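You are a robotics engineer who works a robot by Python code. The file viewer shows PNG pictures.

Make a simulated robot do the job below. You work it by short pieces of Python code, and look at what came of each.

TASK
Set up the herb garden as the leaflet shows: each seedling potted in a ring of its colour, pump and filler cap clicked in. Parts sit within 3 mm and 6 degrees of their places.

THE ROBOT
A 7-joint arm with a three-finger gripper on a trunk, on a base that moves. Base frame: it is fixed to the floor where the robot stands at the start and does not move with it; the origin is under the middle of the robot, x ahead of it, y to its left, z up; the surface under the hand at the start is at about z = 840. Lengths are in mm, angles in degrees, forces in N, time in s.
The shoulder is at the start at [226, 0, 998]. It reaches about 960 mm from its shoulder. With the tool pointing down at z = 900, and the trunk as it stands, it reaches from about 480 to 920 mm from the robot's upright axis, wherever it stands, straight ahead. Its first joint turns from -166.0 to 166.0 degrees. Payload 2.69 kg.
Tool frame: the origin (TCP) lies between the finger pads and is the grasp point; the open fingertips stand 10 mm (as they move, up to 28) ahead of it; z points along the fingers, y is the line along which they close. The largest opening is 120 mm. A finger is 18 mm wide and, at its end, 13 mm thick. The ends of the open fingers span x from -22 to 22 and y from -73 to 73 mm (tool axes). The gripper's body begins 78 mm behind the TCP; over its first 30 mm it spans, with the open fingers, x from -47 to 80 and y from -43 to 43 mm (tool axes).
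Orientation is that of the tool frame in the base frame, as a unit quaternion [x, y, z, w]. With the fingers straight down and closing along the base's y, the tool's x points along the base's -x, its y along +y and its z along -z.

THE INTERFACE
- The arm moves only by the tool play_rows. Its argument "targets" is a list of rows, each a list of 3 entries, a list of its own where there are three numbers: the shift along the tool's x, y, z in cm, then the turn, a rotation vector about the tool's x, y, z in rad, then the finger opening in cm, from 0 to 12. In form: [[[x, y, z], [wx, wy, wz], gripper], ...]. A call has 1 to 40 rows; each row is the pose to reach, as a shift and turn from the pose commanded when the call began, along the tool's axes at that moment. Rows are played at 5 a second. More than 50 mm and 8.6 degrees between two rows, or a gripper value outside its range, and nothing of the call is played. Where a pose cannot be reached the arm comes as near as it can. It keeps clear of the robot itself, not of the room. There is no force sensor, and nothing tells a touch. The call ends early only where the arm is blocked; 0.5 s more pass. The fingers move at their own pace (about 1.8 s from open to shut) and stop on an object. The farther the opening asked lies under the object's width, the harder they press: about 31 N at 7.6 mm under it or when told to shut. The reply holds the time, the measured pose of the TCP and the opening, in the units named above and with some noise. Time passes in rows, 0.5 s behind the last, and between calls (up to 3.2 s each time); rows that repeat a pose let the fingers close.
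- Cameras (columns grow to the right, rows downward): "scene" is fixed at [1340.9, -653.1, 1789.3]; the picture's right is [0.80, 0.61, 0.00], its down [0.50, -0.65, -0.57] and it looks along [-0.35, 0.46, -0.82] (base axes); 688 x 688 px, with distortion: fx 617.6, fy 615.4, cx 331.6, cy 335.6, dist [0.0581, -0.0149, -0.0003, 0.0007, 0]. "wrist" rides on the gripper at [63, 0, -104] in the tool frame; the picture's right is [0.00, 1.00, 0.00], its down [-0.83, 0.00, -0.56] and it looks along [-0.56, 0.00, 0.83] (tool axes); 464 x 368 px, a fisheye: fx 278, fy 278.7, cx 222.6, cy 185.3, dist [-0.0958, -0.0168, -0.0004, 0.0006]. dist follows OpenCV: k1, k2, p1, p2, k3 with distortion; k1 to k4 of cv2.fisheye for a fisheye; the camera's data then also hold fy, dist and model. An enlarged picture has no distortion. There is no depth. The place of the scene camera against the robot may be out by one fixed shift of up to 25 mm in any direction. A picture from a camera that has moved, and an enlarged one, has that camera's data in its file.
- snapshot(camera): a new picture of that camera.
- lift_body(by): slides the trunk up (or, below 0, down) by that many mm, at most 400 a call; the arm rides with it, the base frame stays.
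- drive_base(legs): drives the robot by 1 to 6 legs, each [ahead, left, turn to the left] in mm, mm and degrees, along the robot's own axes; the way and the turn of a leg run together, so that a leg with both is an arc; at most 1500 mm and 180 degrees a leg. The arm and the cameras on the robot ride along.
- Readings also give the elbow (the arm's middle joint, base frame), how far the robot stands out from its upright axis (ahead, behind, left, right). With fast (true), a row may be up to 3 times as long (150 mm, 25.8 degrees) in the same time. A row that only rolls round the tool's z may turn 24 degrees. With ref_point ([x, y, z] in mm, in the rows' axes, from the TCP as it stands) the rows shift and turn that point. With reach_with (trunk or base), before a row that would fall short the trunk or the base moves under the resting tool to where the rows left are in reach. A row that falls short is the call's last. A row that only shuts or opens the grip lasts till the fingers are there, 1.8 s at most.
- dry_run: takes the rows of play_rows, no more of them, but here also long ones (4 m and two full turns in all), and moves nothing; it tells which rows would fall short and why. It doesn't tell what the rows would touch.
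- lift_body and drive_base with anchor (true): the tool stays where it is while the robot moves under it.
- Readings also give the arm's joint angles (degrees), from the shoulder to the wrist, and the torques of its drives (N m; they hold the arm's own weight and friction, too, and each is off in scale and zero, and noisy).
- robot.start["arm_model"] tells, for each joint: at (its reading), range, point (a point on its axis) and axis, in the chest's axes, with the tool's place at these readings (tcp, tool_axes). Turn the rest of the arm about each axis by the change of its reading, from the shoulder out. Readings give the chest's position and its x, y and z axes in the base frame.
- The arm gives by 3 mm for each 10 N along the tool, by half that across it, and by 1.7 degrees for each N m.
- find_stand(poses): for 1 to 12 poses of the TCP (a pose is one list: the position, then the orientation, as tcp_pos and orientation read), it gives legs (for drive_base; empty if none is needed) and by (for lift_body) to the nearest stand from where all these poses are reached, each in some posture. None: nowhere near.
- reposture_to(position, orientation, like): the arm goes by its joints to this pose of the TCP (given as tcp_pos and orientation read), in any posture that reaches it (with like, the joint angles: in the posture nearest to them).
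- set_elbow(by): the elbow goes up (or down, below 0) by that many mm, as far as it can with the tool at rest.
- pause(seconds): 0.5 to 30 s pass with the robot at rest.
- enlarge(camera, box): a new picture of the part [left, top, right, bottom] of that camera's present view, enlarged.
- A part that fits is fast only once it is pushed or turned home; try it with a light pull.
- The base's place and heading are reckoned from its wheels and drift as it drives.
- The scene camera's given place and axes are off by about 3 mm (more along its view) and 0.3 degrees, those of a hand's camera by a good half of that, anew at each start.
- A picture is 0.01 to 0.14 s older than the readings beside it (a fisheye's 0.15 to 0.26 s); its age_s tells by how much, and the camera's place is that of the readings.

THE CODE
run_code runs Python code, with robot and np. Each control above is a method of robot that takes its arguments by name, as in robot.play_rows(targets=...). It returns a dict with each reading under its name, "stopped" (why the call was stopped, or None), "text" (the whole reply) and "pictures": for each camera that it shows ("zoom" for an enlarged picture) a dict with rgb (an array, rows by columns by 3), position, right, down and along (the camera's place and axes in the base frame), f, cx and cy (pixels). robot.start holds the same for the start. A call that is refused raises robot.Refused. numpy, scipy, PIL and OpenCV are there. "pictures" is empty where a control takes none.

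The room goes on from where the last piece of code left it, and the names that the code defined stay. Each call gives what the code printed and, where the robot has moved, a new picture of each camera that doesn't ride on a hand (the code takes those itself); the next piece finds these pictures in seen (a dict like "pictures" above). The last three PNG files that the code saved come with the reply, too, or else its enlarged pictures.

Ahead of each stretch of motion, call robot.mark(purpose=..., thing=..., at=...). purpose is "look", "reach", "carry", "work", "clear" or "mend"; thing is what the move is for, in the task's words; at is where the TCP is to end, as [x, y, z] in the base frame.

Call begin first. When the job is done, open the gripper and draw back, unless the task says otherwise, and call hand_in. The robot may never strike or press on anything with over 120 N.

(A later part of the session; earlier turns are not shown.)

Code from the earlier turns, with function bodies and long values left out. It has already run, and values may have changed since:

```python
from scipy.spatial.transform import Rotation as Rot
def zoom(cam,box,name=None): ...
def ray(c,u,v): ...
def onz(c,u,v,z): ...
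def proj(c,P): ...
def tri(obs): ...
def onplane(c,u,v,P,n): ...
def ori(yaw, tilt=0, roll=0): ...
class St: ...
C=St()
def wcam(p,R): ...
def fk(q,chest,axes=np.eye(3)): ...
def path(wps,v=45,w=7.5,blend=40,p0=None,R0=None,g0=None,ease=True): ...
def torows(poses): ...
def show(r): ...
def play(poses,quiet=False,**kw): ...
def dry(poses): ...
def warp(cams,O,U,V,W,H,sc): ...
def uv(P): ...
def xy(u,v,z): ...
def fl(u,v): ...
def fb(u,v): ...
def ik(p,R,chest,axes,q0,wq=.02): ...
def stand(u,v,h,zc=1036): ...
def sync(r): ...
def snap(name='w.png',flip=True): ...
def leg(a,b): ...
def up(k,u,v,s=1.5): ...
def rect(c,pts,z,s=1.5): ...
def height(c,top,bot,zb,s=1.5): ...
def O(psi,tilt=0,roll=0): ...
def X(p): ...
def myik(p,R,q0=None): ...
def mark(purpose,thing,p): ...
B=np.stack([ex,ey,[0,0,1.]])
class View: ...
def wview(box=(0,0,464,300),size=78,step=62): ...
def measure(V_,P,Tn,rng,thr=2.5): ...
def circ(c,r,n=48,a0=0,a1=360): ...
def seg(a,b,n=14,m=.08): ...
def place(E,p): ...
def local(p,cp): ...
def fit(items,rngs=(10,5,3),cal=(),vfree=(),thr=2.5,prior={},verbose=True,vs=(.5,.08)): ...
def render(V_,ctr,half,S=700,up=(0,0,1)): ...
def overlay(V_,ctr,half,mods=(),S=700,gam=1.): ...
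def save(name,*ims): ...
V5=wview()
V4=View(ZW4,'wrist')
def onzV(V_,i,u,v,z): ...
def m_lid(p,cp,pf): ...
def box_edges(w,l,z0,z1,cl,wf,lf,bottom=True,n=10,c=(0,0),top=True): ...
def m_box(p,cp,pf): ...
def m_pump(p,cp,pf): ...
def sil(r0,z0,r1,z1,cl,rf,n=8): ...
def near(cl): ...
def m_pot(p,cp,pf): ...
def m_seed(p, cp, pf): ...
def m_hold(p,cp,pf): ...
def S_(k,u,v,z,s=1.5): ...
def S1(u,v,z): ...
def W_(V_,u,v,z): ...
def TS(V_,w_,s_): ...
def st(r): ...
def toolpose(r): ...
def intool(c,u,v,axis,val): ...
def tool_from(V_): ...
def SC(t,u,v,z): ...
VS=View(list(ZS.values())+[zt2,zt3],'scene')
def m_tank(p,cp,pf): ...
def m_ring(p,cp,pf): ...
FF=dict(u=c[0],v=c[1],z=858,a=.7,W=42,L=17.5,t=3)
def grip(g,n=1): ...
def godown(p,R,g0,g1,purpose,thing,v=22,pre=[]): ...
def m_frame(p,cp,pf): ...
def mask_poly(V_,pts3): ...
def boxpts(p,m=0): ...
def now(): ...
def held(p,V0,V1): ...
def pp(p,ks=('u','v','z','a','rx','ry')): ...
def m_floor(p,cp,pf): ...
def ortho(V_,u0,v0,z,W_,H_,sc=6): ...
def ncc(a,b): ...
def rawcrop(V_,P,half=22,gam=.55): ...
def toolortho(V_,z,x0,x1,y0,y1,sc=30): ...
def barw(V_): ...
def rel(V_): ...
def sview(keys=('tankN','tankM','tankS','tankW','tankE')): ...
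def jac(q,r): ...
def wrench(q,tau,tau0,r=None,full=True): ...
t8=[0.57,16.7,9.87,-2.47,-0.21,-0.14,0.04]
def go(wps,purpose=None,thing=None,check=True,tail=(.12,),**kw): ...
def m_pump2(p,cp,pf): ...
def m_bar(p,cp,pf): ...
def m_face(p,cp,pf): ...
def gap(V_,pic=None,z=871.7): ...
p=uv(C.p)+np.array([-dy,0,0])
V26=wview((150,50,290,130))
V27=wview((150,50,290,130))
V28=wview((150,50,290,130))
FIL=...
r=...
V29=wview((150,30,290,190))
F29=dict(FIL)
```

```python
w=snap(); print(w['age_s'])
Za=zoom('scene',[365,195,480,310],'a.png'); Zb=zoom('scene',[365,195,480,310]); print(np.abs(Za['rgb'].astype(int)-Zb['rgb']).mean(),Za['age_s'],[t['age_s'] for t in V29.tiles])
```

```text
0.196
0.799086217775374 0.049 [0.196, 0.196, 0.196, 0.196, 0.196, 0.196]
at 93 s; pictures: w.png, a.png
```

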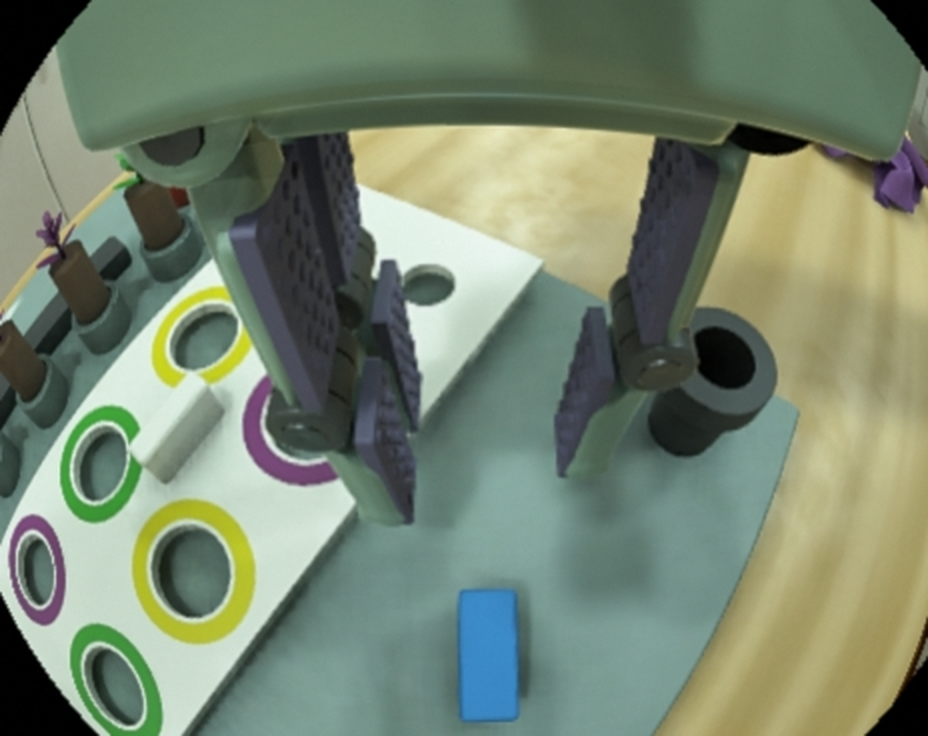

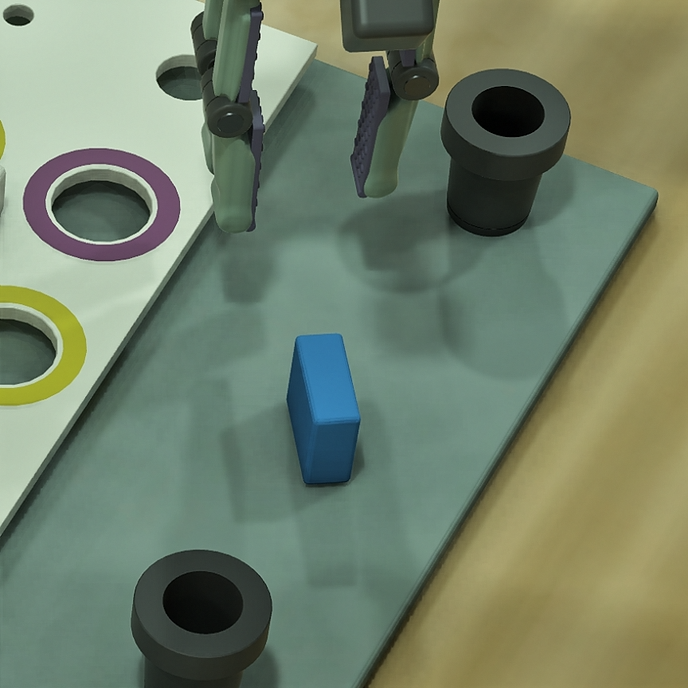

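```python
V29=wview((150,0,290,120)); VSf=View([Za],'scene')
c=W_(V29,489,655,881); print(c)
F29=dict(FIL,u=c[0],v=c[1],z=881,a=34.4,W=15.7,L=39.8,H=31); fit([(m_box,F29,['u','v','a'],[V29])],rngs=(20,12,6,3),thr=1.5)
fit([(m_box,F29,['u','v','z','a','W','L'],[V29,VSf])],rngs=(10,6,3),thr=1.5)
save('a.png',overlay(V29,(F29['u'],F29['v'],880),35,[(m_box,F29)],gam=.7),overlay(VSf,(F29['u'],F29['v'],870),35,[(m_box,F29)],gam=.7)); now()
```

```text
[991.3  -0.1 881. ]
{'u': 990.72, 'v': -0.55, 'a': 35.28} ['40/40:0.42']
{'u': 990.77, 'v': -0.67, 'z': 883.44, 'a': 35.36, 'W': 15.59, 'L': 39.12} ['40/40:0.10', '20/78:0.84']
cam-tcp [958.63, 44.62, 926.83] cmd [959.1, 44.3, 925.0] rot [0.18, -0.2, 0.33]
at 93 s; pictures: a.png
```

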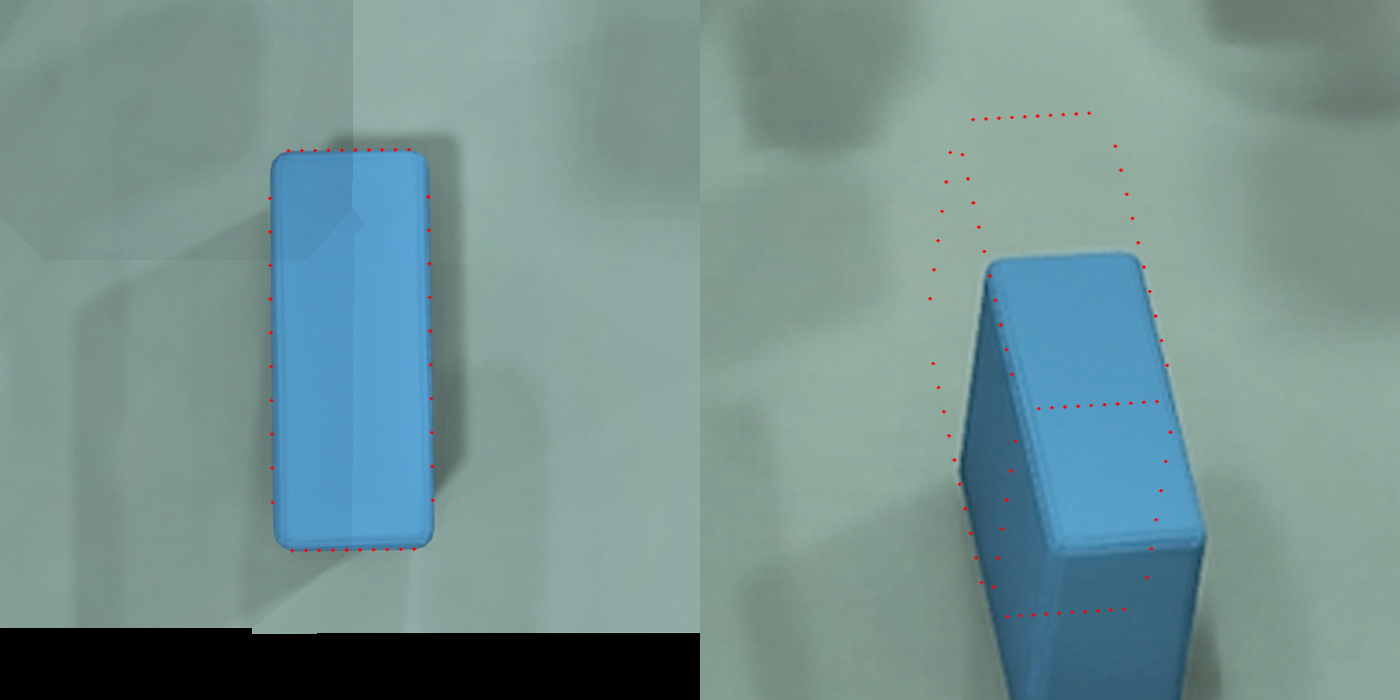

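```python
F29=dict(FIL,u=990.7+9,v=-.6-13.2,z=880.6,a=35.3,W=15.7,L=39.8,H=31); fit([(m_box,F29,['u','v','a'],[VSf])],rngs=(20,12,6,3),thr=1.5)
r=go([((F29['u'],F29['v'],922),O(F29['a']+90),36)],'reach','filter',v=25)
V30=wview((150,50,290,190)); VSf=View([zoom('scene',[365,205,480,320])],'scene'); now()
F30=dict(F29); fit([(m_box,F30,['u','v','a'],[V30])],rngs=(25,12,6,3),thr=1.5)
F31=dict(F29); fit([(m_box,F31,['u','v','a'],[VSf])],rngs=(12,6,3),thr=1.5)
save('a.png',overlay(V30,(F30['u'],F30['v'],880),35,[(m_box,F30)],gam=.7),overlay(VSf,(F30['u'],F30['v'],870),35,[(m_box,F31)],gam=.7))
```

```text
{'u': 1001.18, 'v': -14.12, 'a': 34.21} ['77/78:0.40']
t 94.1 uv [1001.   -13.5  923.9] err [-0.2  0.6  1.9] rot [0.35, -0.08, 0.19] open 36.0 elbow [1310.6  160.5 1110.4] chest z 1037.2
   q [99.2, 99.8, -73.2, 129.8, -71.8, 96.6, -89.3] tau [0.23, 13.09, 7.89, -3.27, 0.01, -0.06, -0.04]
cam-tcp [1000.96, -13.48, 924.09] cmd [1001.18, -14.12, 922.0] rot [0.29, -0.12, 0.52]
{'u': 1002.7, 'v': -17.4, 'a': 34.89} ['61/62:0.96']
{'u': 1002.47, 'v': -16.05, 'a': 33.71} ['76/78:0.41']
at 94 s; pictures: scene, a.png
```

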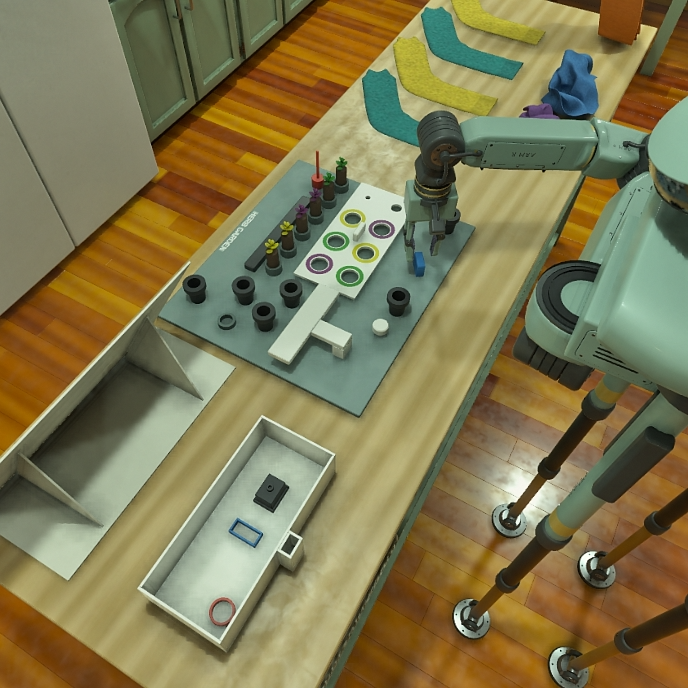

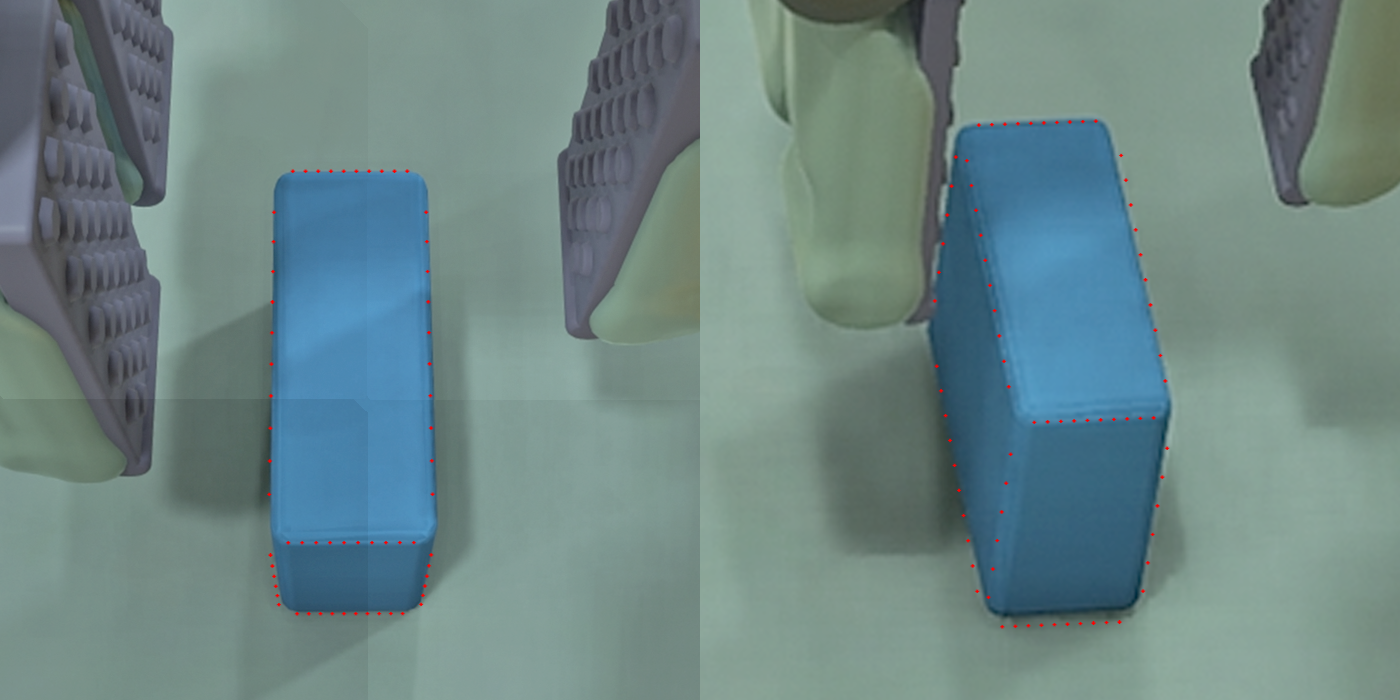

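```python
r=godown((1002.8,-17.4,891.2),O(124.5),32,6,'reach','filter',v=15)
assert 12<r['opening']<18
r=go([((1002.8,-18,975),O(124.5),6,28),((1012.3,-624.3,985),O(181),6),((1012.3,-624.3,910),O(181),6,18)],'carry','filter',blend=35)
V31=wview((140,20,300,190)); tp_,TR=now()
FH=dict(F30,u=tp_[0],v=tp_[1],z=tp_[2]-12.5,a=91.2,W=15.6,L=39.4,H=29); fit([(m_box,FH,['u','v','z','a'],[V31])],rngs=(25,12,6,3),thr=1.5)
FF31=dict(FF,u=1012.25,v=-624.3); V31.mask=mask_poly(V31,boxpts(FH,2)); fit([(m_frame,FF31,['u','v'],[V31])],rngs=(15,8,4),thr=1.5); V31.mask=None
save('a.png',overlay(V31,(1020,-624,865),40,[(m_box,FH),(m_frame,FF31)],gam=.7,S=1000))
```

```text
t 96.2 uv [1000.8  -18.7  892.3] err [-2.  -1.3  1.1] rot [0.1, -0.06, 0.0] open 16.3 elbow [1313.9  167.9 1090.7] chest z 1037.2
   q [99.3, 97.7, -77.3, 132.1, -75.9, 94.3, -88.3] tau [0.28, 13.67, 8.15, -2.37, -0.05, -0.05, 0.0]
t 101.0 uv [1013.2 -626.1  910.2] err [ 0.9 -1.8  0.2] rot [0.11, -0.01, 0.02] open 16.3 elbow [ 960.8 -268.5 1128.1] chest z 1034.2
   q [-5.1, 104.7, -86.9, 96.3, -75.0, 91.6, -77.1] tau [0.06, 18.58, 10.01, -2.37, -0.1, -0.07, 0.0]
cam-tcp [1013.66, -625.87, 909.86] cmd [1012.3, -624.3, 910.0] rot [0.25, -0.03, 0.32]
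{'u': 1013.68, 'v': -625.82, 'z': 901.93, 'a': 91.01} ['49/62:1.12']
{'u': 1013.3, 'v': -624.11} ['33/100:0.30']
at 101 s; pictures: scene, a.png
```

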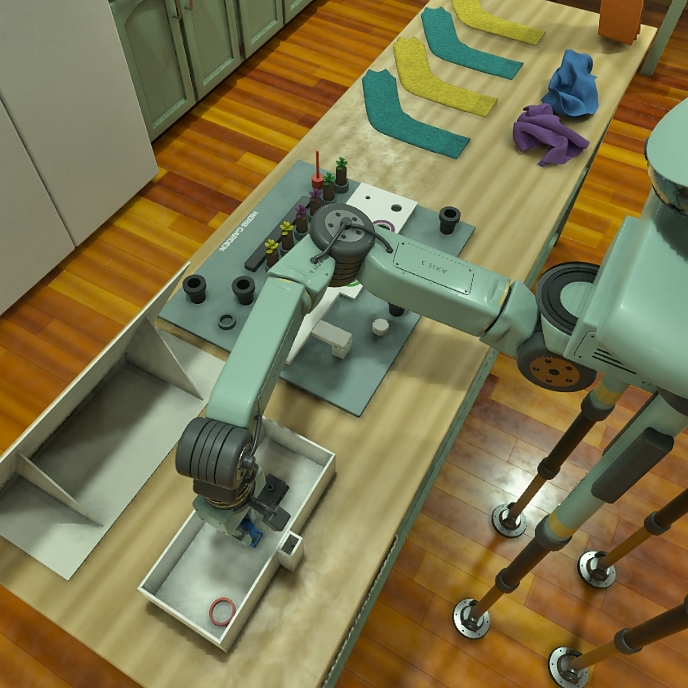

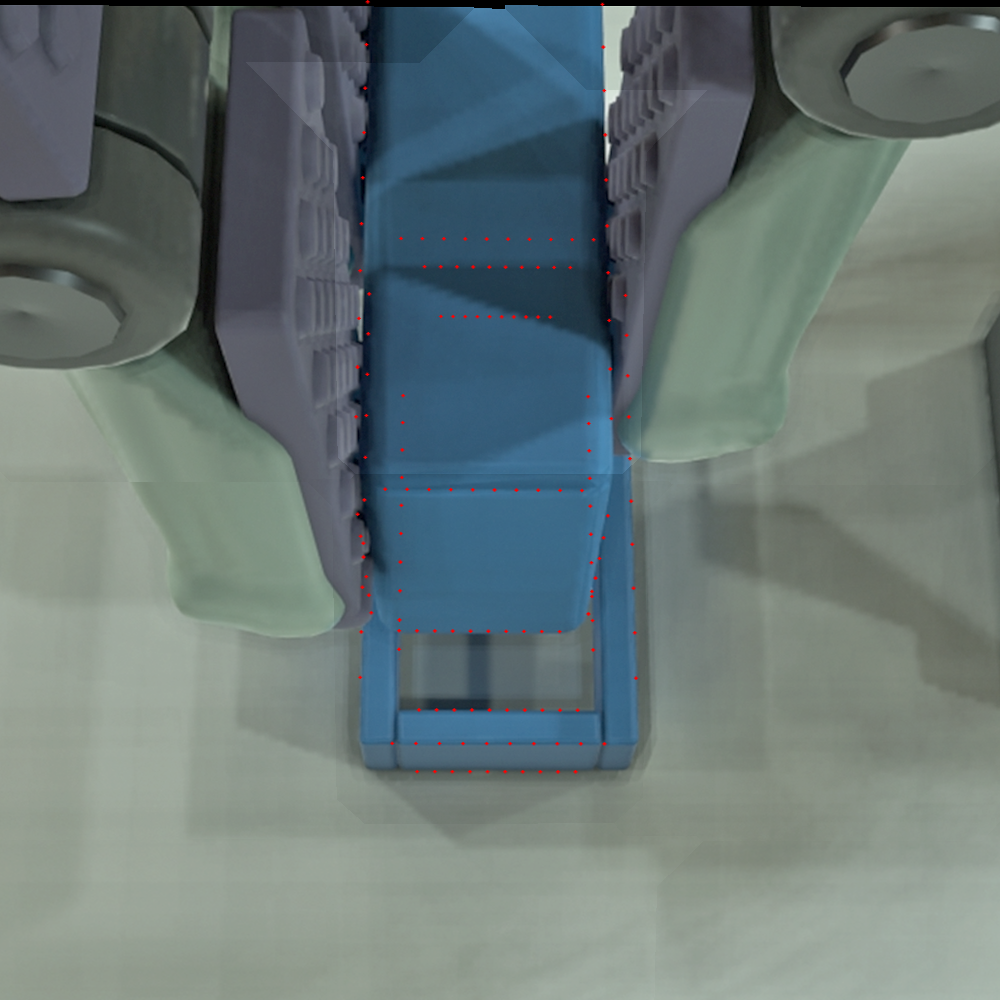

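```python
def rbox_edges(W_,L_,H_,r,cl,dims,n=10,c=(0,0,0)):
    """outline of a rounded box, top at z=0 (plus c)"""
    h=np.array([W_/2-r,L_/2-r,H_/2-r]); hf=np.array(dims)/2-r; ctr=np.array([c[0],c[1],c[2]-H_/2]); cc=cl-np.array([c[0],c[1],c[2]-dims[2]/2]); E=[]
    for k in range(3):
        i,j=[(1,2),(0,2),(0,1)][k]
        for si in(-1,1):
            for sj in(-1,1):
                vi=si*cc[i]>hf[i]+r; vj=sj*cc[j]>hf[j]+r
                if vi==vj: continue
                d=np.array([cc[i]-si*hf[i],cc[j]-sj*hf[j]]); d/=np.linalg.norm(d); nn=np.array([-d[1],d[0]])
                if nn@[si,sj]<0: nn=-nn
                a=np.zeros(3); a[i]=si*h[i]+r*nn[0]; a[j]=sj*h[j]+r*nn[1]; b=a.copy(); a[k]=-h[k]; b[k]=h[k]
                E.append(seg(a+ctr,b+ctr,n,.08))
    return E
def m_rbox(p,cp,pf): return place(rbox_edges(p['W'],p['L'],p['H'],p['r'],local(pf,cp),(pf['W'],pf['L'],pf['H'])),p)
Fa=dict(FIL,u=959,v=44.3,z=881,W=16,L=40,H=31,r=1.5); fit([(m_rbox,Fa,['u','v','z','a','W','L','H'],[VS,V5])],rngs=(6,3),thr=1.5)
Fb=dict(F30,z=881,W=16,L=40,H=31,r=1.5); fit([(m_rbox,Fb,['u','v','z','a','W','L','H'],[VSf,V30])],rngs=(8,4,3),thr=1.5)
Fc=dict(Fb,u=990.7,v=-.6,W=16,L=40); fit([(m_rbox,Fc,['u','v','a','z','W'],[V29])],rngs=(8,4,3),thr=1.5)
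Fd=dict(Fb,W=16,L=40); fit([(m_rbox,Fd,['u','v','a','z','H'],[V30])],rngs=(8,4,3),thr=1.5)
FH=dict(Fd,u=1012.5,v=-625.8,z=899,a=91.1); fit([(m_rbox,FH,['u','v','z','a'],[V31])],rngs=(15,8,4,3),thr=1.5)
FH2=dict(FH); fit([(m_rbox,FH2,['u','v','z','a','H'],[V31])],rngs=(4,3),thr=1.5)
FF31=dict(FF31,W=41,L=17.1,t=3,z=853.5,H=9.8); V31.mask=mask_poly(V31,boxpts(FH,2)); fit([(m_frame,FF31,['u','v','z'],[V31])],rngs=(5,3),thr=1.5); V31.mask=None
save('a.png',overlay(V31,(1020,-624,875),48,[(m_rbox,FH),(m_frame,FF31)],gam=.7,S=1000))
```

```text
{'u': 959.13, 'v': 44.16, 'z': 881.94, 'a': 35.04, 'W': 15.74, 'L': 39.53, 'H': 32.32} ['60/60:0.09', '60/60:0.09']
{'u': 1003.28, 'v': -18.08, 'z': 884.25, 'a': 35.07, 'W': 15.67, 'L': 38.91, 'H': 32.78} ['60/60:0.30', '60/60:0.27']
{'u': 990.72, 'v': -0.51, 'a': 35.36, 'z': 881.56, 'W': 15.96} ['40/40:0.11']
{'u': 1002.54, 'v': -16.94, 'a': 35.0, 'z': 880.7, 'H': 32.92} ['60/60:0.24']
{'u': 1011.87, 'v': -625.76, 'z': 899.23, 'a': 91.29} ['47/60:0.36']
{'u': 1011.96, 'v': -625.73, 'z': 899.22, 'a': 91.15, 'H': 32.6} ['47/60:0.23']
{'u': 1012.7, 'v': -623.87, 'z': 849.76} ['32/100:0.25']
at 101 s; pictures: a.png
```

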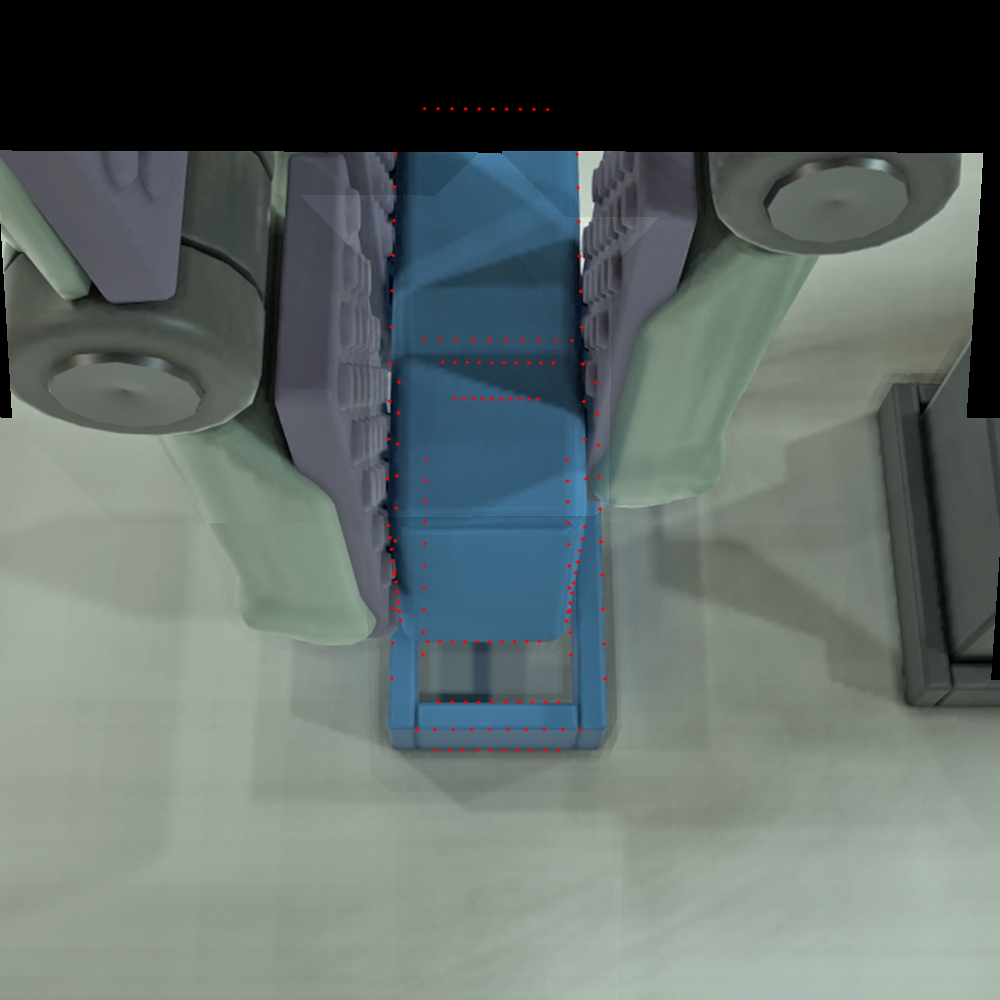

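```python
r=go([((1013.5,-622.7,900),O(181),6,7),((1013.5,-622.7,884.8),O(181),6,4.5)],'carry','filter',blend=2)
print(*wrench(r['joint angles'],r['joint torques'],[0.06,18.58,10.01,-2.37,-0.1,-0.07,0.0]))
V32=wview((150,60,290,200)); now(); F32=held(FH2,V31,V32); pp(F32)
save('a.png',overlay(V32,(1020,-624,860),35,[(m_rbox,F32)],gam=.7,S=900))
```

```text
t 102.5 uv [1014.  -623.5  896.3] err [ 0.5 -0.8 11.5] rot [-0.11, 0.12, 0.02] open 16.3 elbow [ 956.9 -269.3 1117. ] chest z 1033.8
   q [-4.7, 103.6, -88.0, 97.5, -76.3, 90.3, -76.6] tau [0.45, 9.59, 0.81, -0.32, 0.03, -0.13, -0.01]
force by the hand [0.2, -0.0, -25.1] 6d [-0.38, 0.9, -24.98, -0.26, -0.26, 0.01]
cam-tcp [1013.59, -623.22, 895.81] cmd [1013.5, -622.7, 884.8] rot [0.01, 0.19, 0.4]
{'u': 1011.85, 'v': -623.12, 'z': 885.18, 'a': 91.23, 'rx': 0.23, 'ry': 0.23}
at 103 s; pictures: scene, a.png
```

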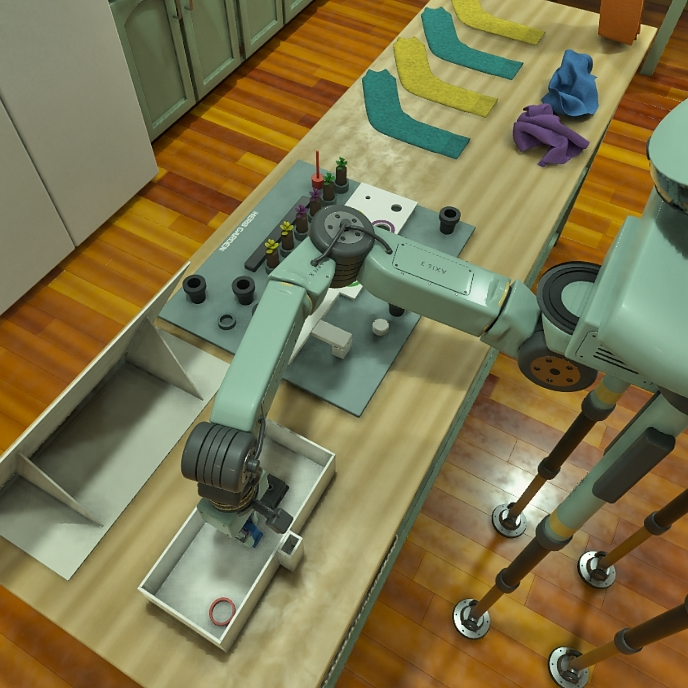

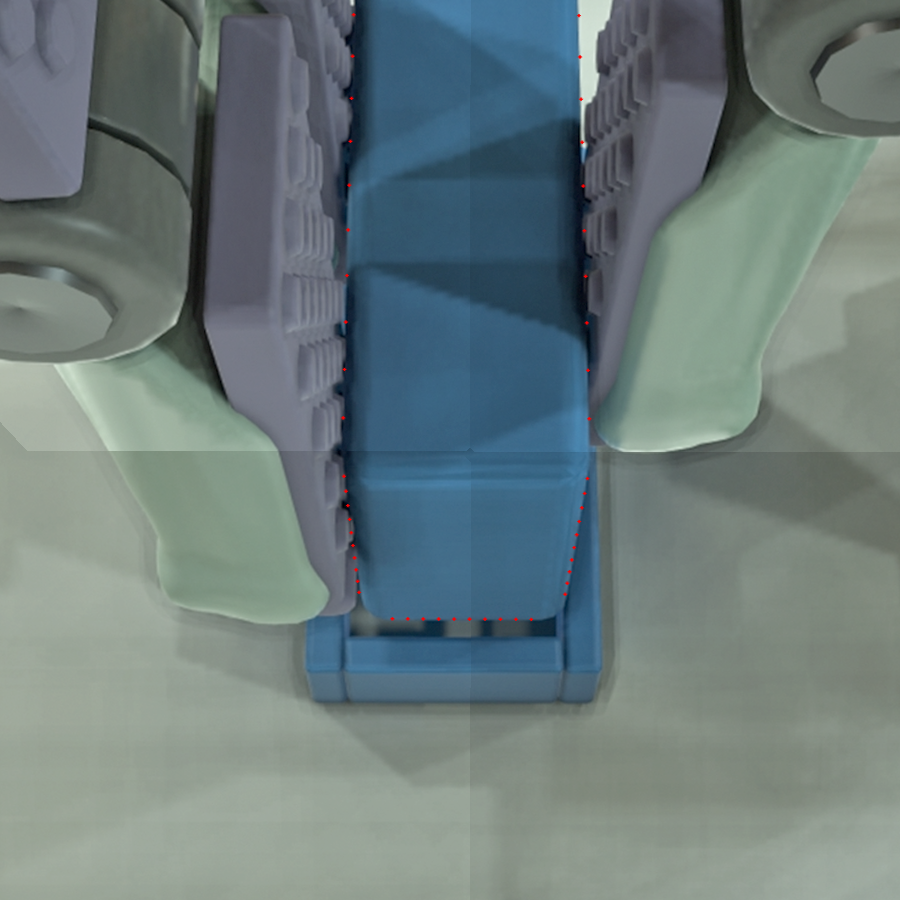

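```python
def m_fend(p,cp,pf):   # the near (+u) end of the blue frame
    w_=p['W']/2; l=p['L']/2; t=3
    return place([seg((w_,-l,-.3),(w_,l,-.3),14,.1),seg((w_+t,-l,-p['H']+.4),(w_+t,l,-p['H']+.4),14,.1),seg((w_-1,-l-t,-.6),(w_+t,-l-t,-.6),6,.15),seg((w_-1,l+t,-.6),(w_+t,l+t,-.6),6,.15)],p)
def relf(V_,pic=None):
    a=held(FH2,V31,V_); fit([(m_rbox,a,['u','v'],[V_])],rngs=(5,3),thr=1.5,verbose=False)
    b=dict(u=1013,v=-624,z=853,a=1.12,W=41,L=17.1,H=9.8); fit([(m_fend,b,['u','v'],[V_])],rngs=(16,8,4),thr=1.2,verbose=False); fit([(m_fend,b,['u','v','z'],[V_])],rngs=(4,3),thr=1.2)
    d=np.array([a[k]-b[k] for k in 'uvz'])+(Rot.from_euler('xyz',[a['rx'],a['ry'],a['a']],degrees=True).apply([0,0,-a['H']]))
    print('filter foot over frame top',d.round(2).tolist(),'yaw',round(a['a']-90-b['a'],2))
    if pic: save(pic,overlay(V_,(1025,-624,858),25,[(m_rbox,a),(m_fend,b)],gam=.7,S=900))
    return d
d=relf(V32,'a.png'); relf(V31)
```

```text
{'u': 1012.68, 'v': -623.86, 'z': 854.19} ['40/40:0.24']
filter foot over frame top [-0.73, 0.53, -1.61] yaw 0.11
{'u': 1013.58, 'v': -624.08, 'z': 853.19} ['40/40:0.27']
filter foot over frame top [-1.62, -1.65, 13.44] yaw 0.03
at 103 s; pictures: a.png
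```

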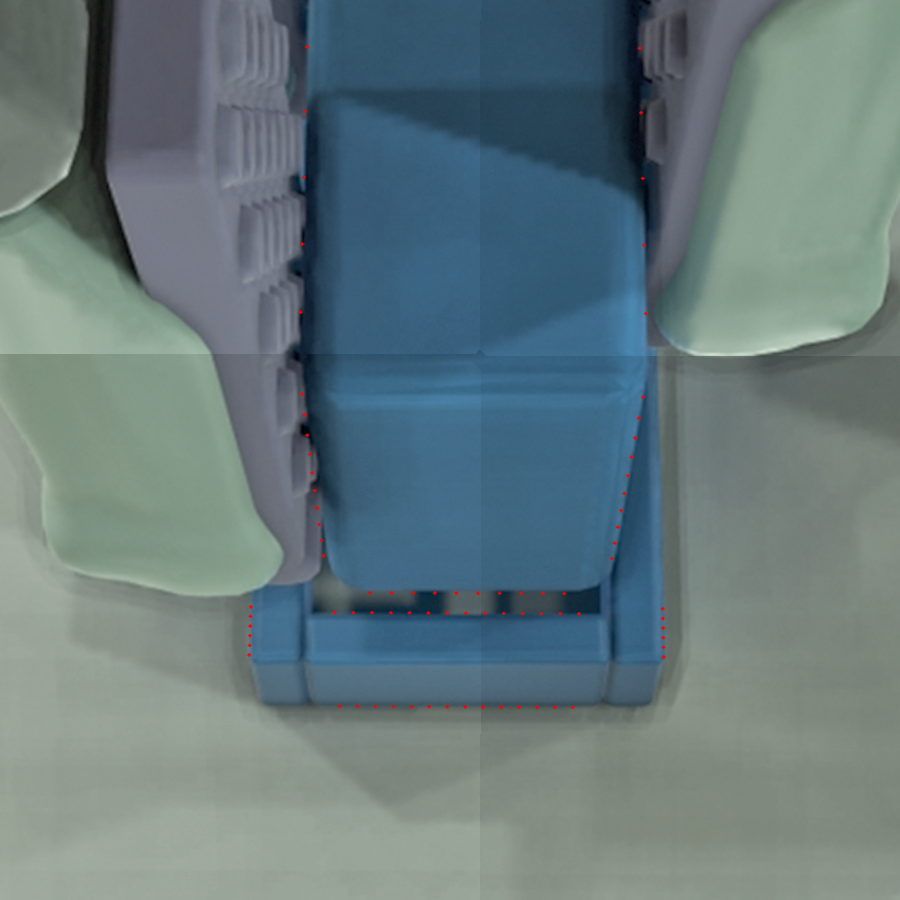

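```python
r=go([((1013.5,-622.8,896.5),O(181),6,6),((1014.0,-623.2,898.3),O(181),6,2)],'mend','filter',blend=.3,tail=(.3,.1))
V33=wview((170,70,270,190)); now(); d=relf(V33,'a.png')
```

```text
t 103.8 uv [1014.2 -625.2  898.1] err [ 0.2 -2.  -0.2] rot [0.24, 0.1, 0.02] open 16.3 elbow [ 959.4 -265.2 1121. ] chest z 1034.0
   q [-4.7, 103.9, -87.7, 97.3, -75.8, 90.6, -76.7] tau [0.21, 18.87, 9.79, -2.31, -0.07, -0.05, -0.01]
cam-tcp [1013.92, -623.63, 897.04] cmd [1014.0, -623.2, 898.3] rot [0.19, 0.04, 0.24]
{'u': 1013.34, 'v': -624.13, 'z': 853.35} ['40/40:0.41']
filter foot over frame top [-1.17, 0.52, 0.46] yaw -0.05
at 104 s; pictures: scene, a.png
```

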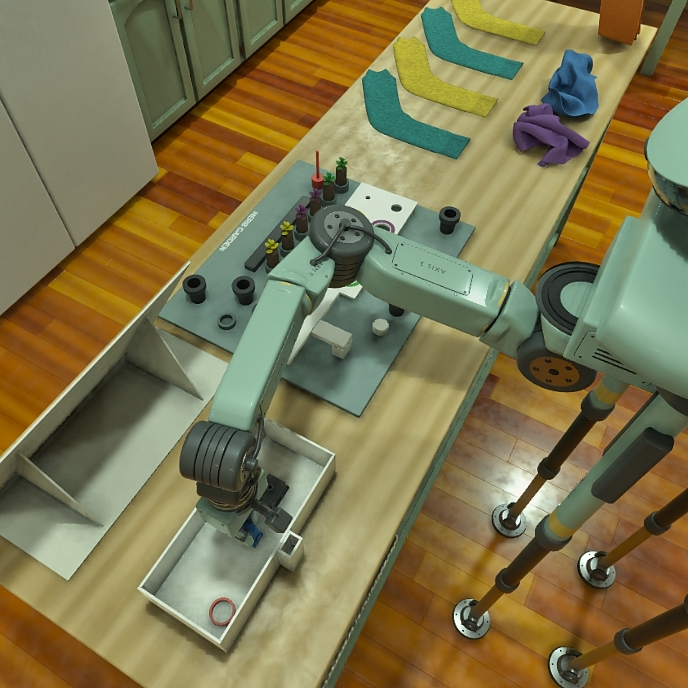

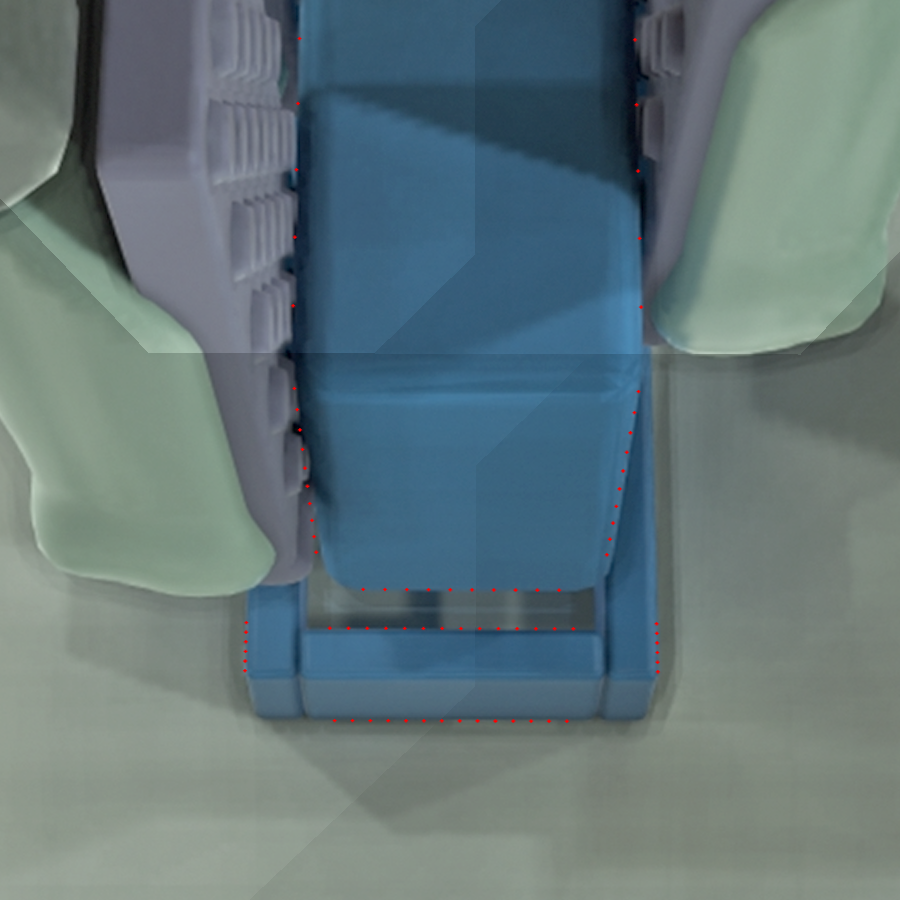

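```python
tf=[0.06,18.58,10.01,-2.37,-0.1,-0.07,0.0]
r=go([((1014.4,-623.7,897.8),O(181),6,2),((1014.3,-623.5,892.5),O(181),6,2.5)],'carry','filter',blend=.3,tail=(.2,),ease=False)
print(*wrench(r['joint angles'],r['joint torques'],tf))
V34=wview((170,70,270,190)); now(); d=relf(V34,'a.png')
```

```text
t 104.7 uv [1014.6 -623.9  895.3] err [ 0.3 -0.4  2.8] rot [0.24, 0.1, 0.13] open 16.3 elbow [ 961.6 -266.2 1121.9] chest z 1034.2
   q [-4.7, 103.7, -88.0, 97.5, -76.2, 90.4, -76.6] tau [-0.35, 16.33, 7.48, -2.03, 0.1, -0.07, -0.08]
force by the hand [0.5, 0.1, -6.4] 6d [-0.48, -1.89, -6.15, 0.51, -0.3, 0.08]
cam-tcp [1013.84, -623.66, 894.87] cmd [1014.3, -623.5, 892.5] rot [0.16, 0.16, 0.38]
{'u': 1013.13, 'v': -624.05, 'z': 853.52} ['40/40:0.22']
filter foot over frame top [-1.1, 0.38, -1.87] yaw 0.09
at 105 s; pictures: scene, a.png
```

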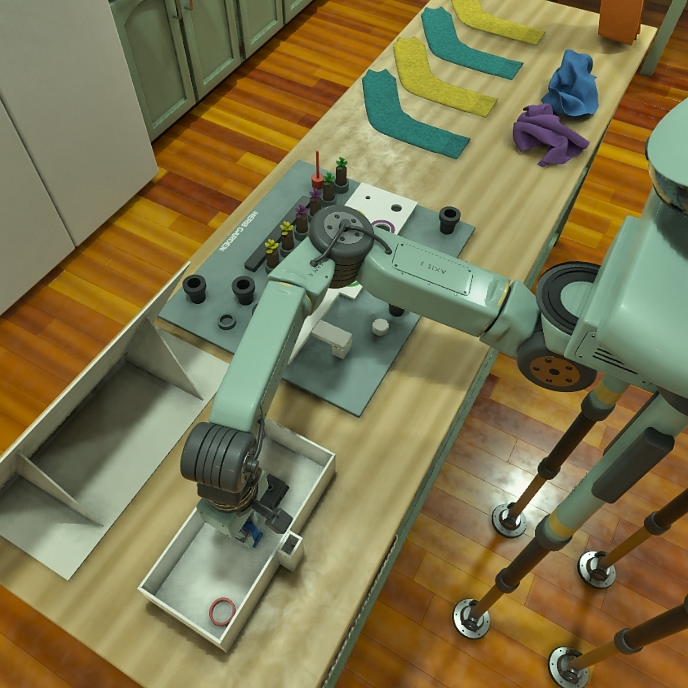

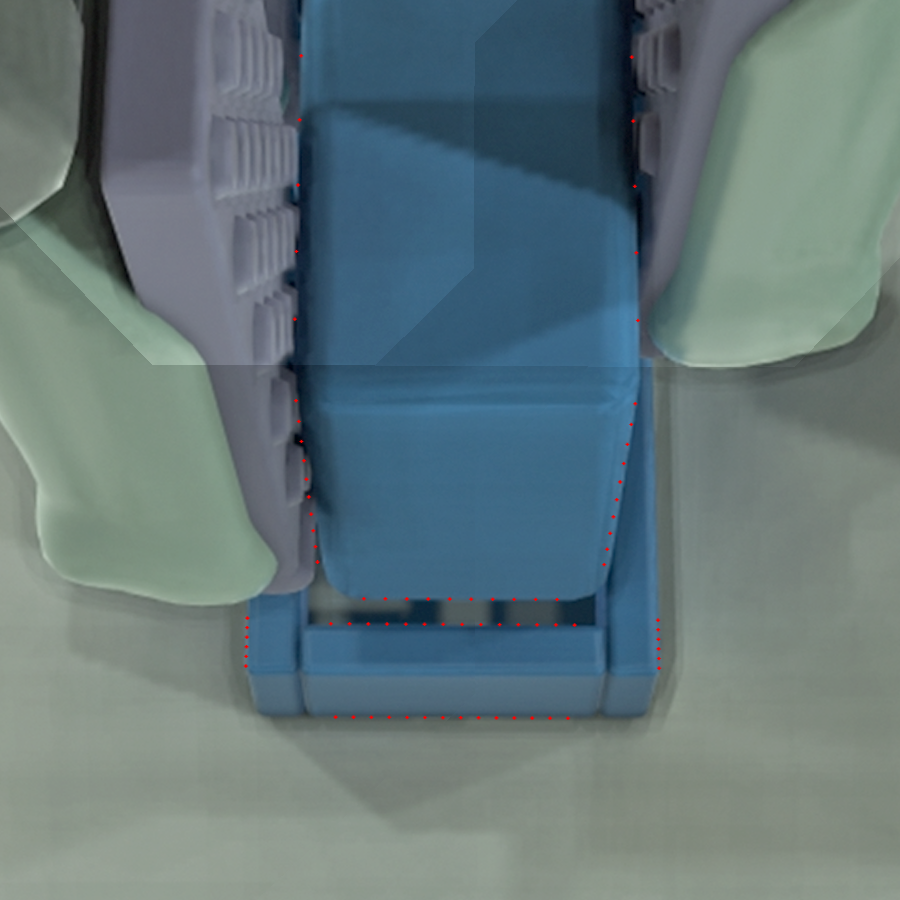

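```python
r=go([((1014.8,-623.8,893.6),O(181),6,1.3),((1015.9,-624.3,893.2),O(181),6,.6),((1015.6,-624.2,890.5),O(181),6,2.8)],'mend','filter',blend=.1,tail=(.2,),ease=False)
print(*wrench(r['joint angles'],r['joint torques'],tf))
V34=wview((170,70,270,190)); now(); d=relf(V34,'a.png')
```

```text
t 105.8 uv [1014.6 -624.5  894.9] err [-1.  -0.3  4.4] rot [0.36, 0.21, 0.02] open 16.3 elbow [ 958.9 -269.7 1123.5] chest z 1034.2
   q [-4.9, 103.7, -88.1, 97.4, -76.2, 90.5, -76.5] tau [-1.56, 14.24, 6.41, -1.57, 0.08, -0.82, -0.02]
force by the hand [1.4, -3.0, -11.7] 6d [0.63, -4.62, -11.5, 0.41, -0.22, 0.02]
cam-tcp [1016.15, -623.26, 894.24] cmd [1015.6, -624.2, 890.5] rot [0.34, 0.22, 0.29]
{'u': 1014.57, 'v': -623.48, 'z': 852.9} ['39/40:0.20']
filter foot over frame top [-0.29, 0.35, -1.89] yaw 0.0
at 106 s; pictures: scene, a.png
```

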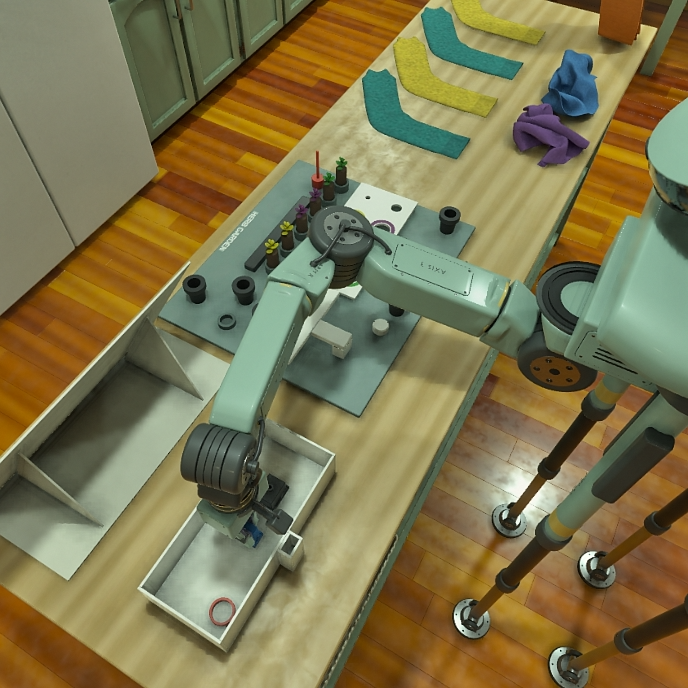

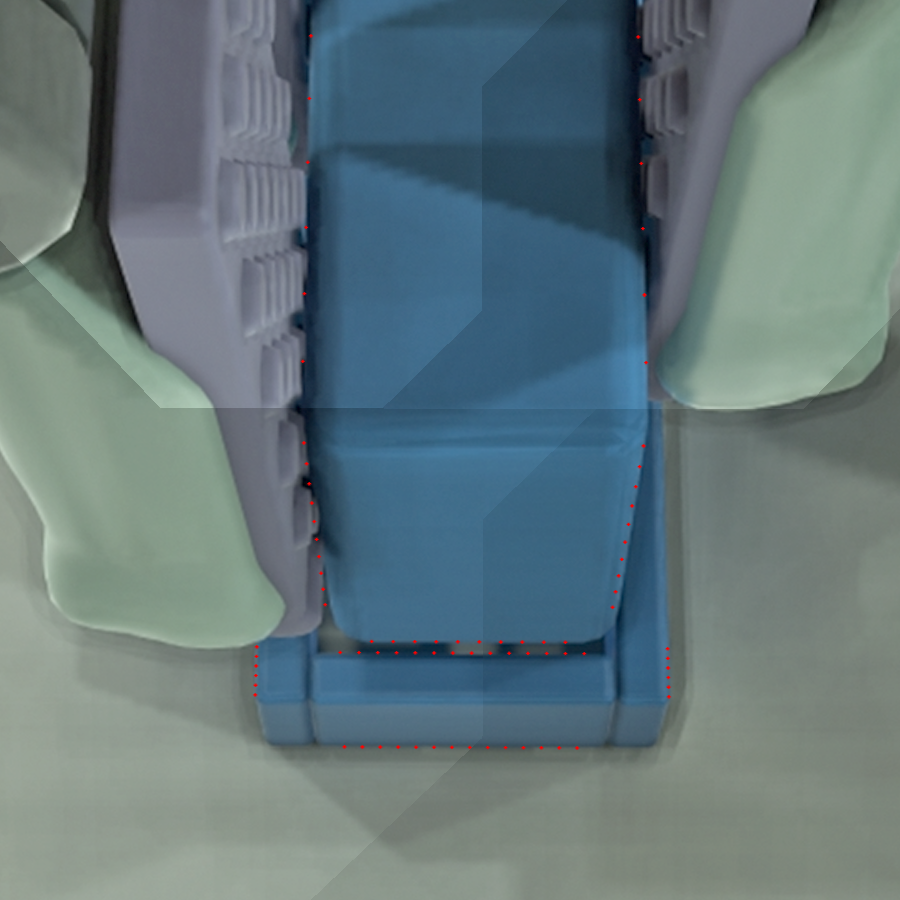

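```python
r=go([((1015.2,-624.3,895.0),O(181),6,4.5),((1015.2,-624.7,895.0),O(181),6,.4),((1015.2,-624.4,890.5),O(181),6,2.3)],'mend','filter',blend=.1,tail=(.2,),ease=False)
print(*wrench(r['joint angles'],r['joint torques'],tf))
V34=wview((170,70,270,190)); now(); d=relf(V34,'a.png')
```

```text
t 107.1 uv [1015.1 -624.7  891.7] err [-0.1 -0.3  1.2] rot [0.24, 0.1, 0.13] open 16.3 elbow [ 958.3 -269.5 1119.1] chest z 1034.0
   q [-4.8, 103.4, -88.3, 97.7, -76.6, 90.0, -76.4] tau [-0.64, 18.48, 9.55, -1.31, 0.56, -0.23, 0.02]
force by the hand [2.6, 0.4, -0.7] 6d [2.75, 1.58, -0.8, -0.32, 0.02, -0.02]
cam-tcp [1015.84, -624.68, 890.86] cmd [1015.2, -624.4, 890.5] rot [0.15, 0.14, 0.32]
{'u': 1013.99, 'v': -623.82, 'z': 853.62} ['40/40:0.13']
filter foot over frame top [-0.15, -0.89, -5.99] yaw 0.03
at 107 s; pictures: scene, a.png
```

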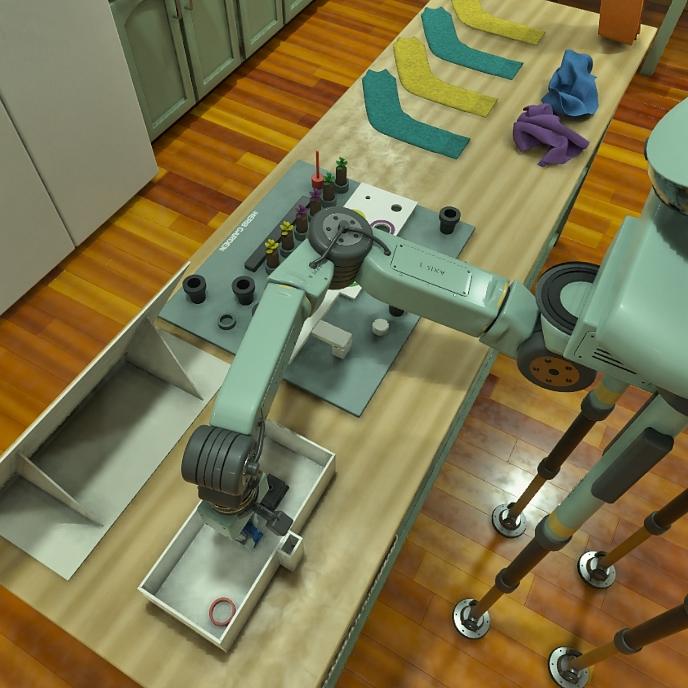

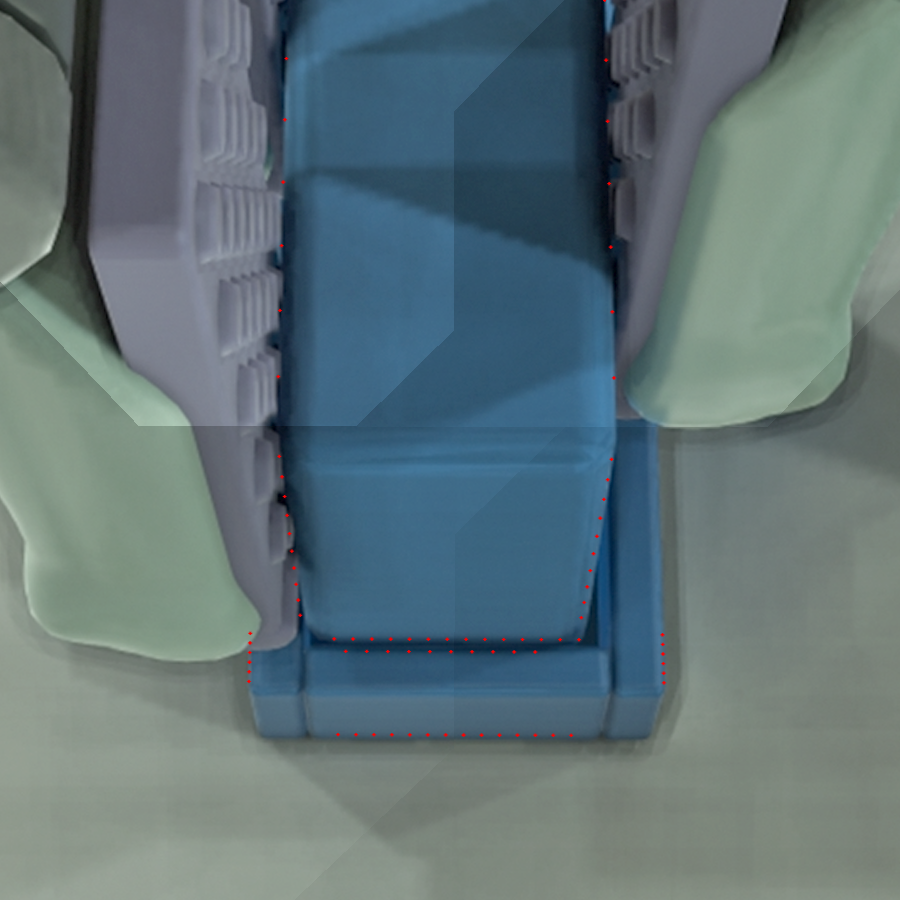

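```python
mark('carry','filter',X((1014.5,-624.1,883.5)))
r=go([((1014.5,-624.1,883.3),O(181),6,3.6)],tail=(.2,),ease=False); print(*wrench(r['joint angles'],r['joint torques'],tf))
mark('clear','filter',X((1014.5,-624.1,885)))
r=play([(X((1014.3,-624.1,884.5)),O(181),30.)],quiet=True); st(r)
V35=wview((170,70,270,220)); a=dict(FH2,u=1013,v=-624,z=876,a=91.1); fit([(m_rbox,a,['u','v','z'],[V35])],rngs=(20,10,5,3),thr=1.5)
b=dict(u=1013,v=-624,z=853,a=1.12,W=41,L=17.1,H=9.8); fit([(m_fend,b,['u','v','z'],[V35])],rngs=(16,8,4),thr=1.2)
save('a.png',overlay(V35,(1018,-624,865),35,[(m_rbox,a),(m_fend,b)],gam=.7,S=800))
def m_float(p,cp,pf):   # origin: top of the body
    cl=local(pf,cp);a=near(cl)
    return place([circ((0,0,0),p['R'],20,a+100,a+260)]+sil(p['R'],-1,p['R'],-17,cl,pf['R'],8)+sil(p['r'],15,p['r'],pf['Hr']-3,cl,pf['r'],14),p)
def m_float2(p,cp,pf):
    cl=local(pf,cp);a=near(cl); A,T=m_float(p,cp,pf); A2,T2=place([circ((0,0,-p['H']),p['R'],14,a-60,a+60),circ((0,0,p['Hr']),p['r'],8,a+130,a+230)],p)
    return np.r_[A,A2],np.r_[T,T2]
c=S_('float',385,380,872); print(c)
FLO=dict(u=c[0],v=c[1],z=872,R=14,r=3,H=22,Hr=71)
fit([(m_float,FLO,['u','v','z','R','r'],[VS,V5,V4])],rngs=(14,8,4),thr=1.5)
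fit([(m_float2,FLO,['u','v','z','R','r','H','Hr'],[VS,V5,V4])],rngs=(10,5,3),thr=1.5)
FR=dict(u=1048.5,v=-731,z=853.5,ro=17.7,ri=14.7); fit([(m_ring,FR,['u','v','ro','ri'],[VS])],rngs=(5,3),thr=1.5)
save('b.png',overlay(VS,(FLO['u'],FLO['v'],895),55,[(m_float2,FLO)],S=600),overlay(V5,(FLO['u'],FLO['v'],895),55,[(m_float2,FLO)],S=600),overlay(VS,(FR['u'],FR['v'],853),30,[(m_ring,FR)],S=600))
```

```text
t 108.0 uv [1014.9 -623.   885.7] err [0.4 1.1 2.4] rot [0.24, 0.1, 0.13] open 16.3 elbow [ 957.6 -267.2 1116.2] chest z 1034.2
   q [-4.8, 103.0, -88.8, 97.8, -76.9, 89.6, -76.4] tau [-0.75, 16.92, 8.34, -2.1, 0.16, -0.29, -0.02]
force by the hand [1.0, -0.7, -4.6] 6d [0.2, -2.47, -4.44, 0.44, -0.25, 0.02]
t 108.8 uv [1015.7 -624.5  883.5] err [ 1.4 -0.4 -1. ] rot [0.24, 0.1, 0.13] open 29.9 elbow [ 957.6 -267.2 1116.2] chest z 1034.0
   q [-4.8, 103.0, -88.8, 98.0, -77.0, 89.5, -76.3] tau [0.29, 18.74, 9.74, -2.39, -0.07, -0.03, -0.03]
{'u': 1013.78, 'v': -623.92, 'z': 876.6} ['56/60:0.59']
{'u': 1012.91, 'v': -623.81, 'z': 854.73} ['40/40:0.28']
[699.7  92.7 872. ]
{'u': 701.29, 'v': 90.28, 'z': 874.98, 'R': 13.82, 'r': 2.85} ['60/64:0.10', '62/64:0.13', '59/64:0.36']
{'u': 701.3, 'v': 90.28, 'z': 875.03, 'R': 13.8, 'r': 2.86, 'H': 23.86, 'Hr': 69.53} ['79/86:0.15', '84/86:0.16', '78/86:0.63']
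{'u': 1049.0, 'v': -731.29, 'ro': 17.9, 'ri': 14.56} ['66/66:0.35']
at 109 s; pictures: scene, a.png, b.png
```

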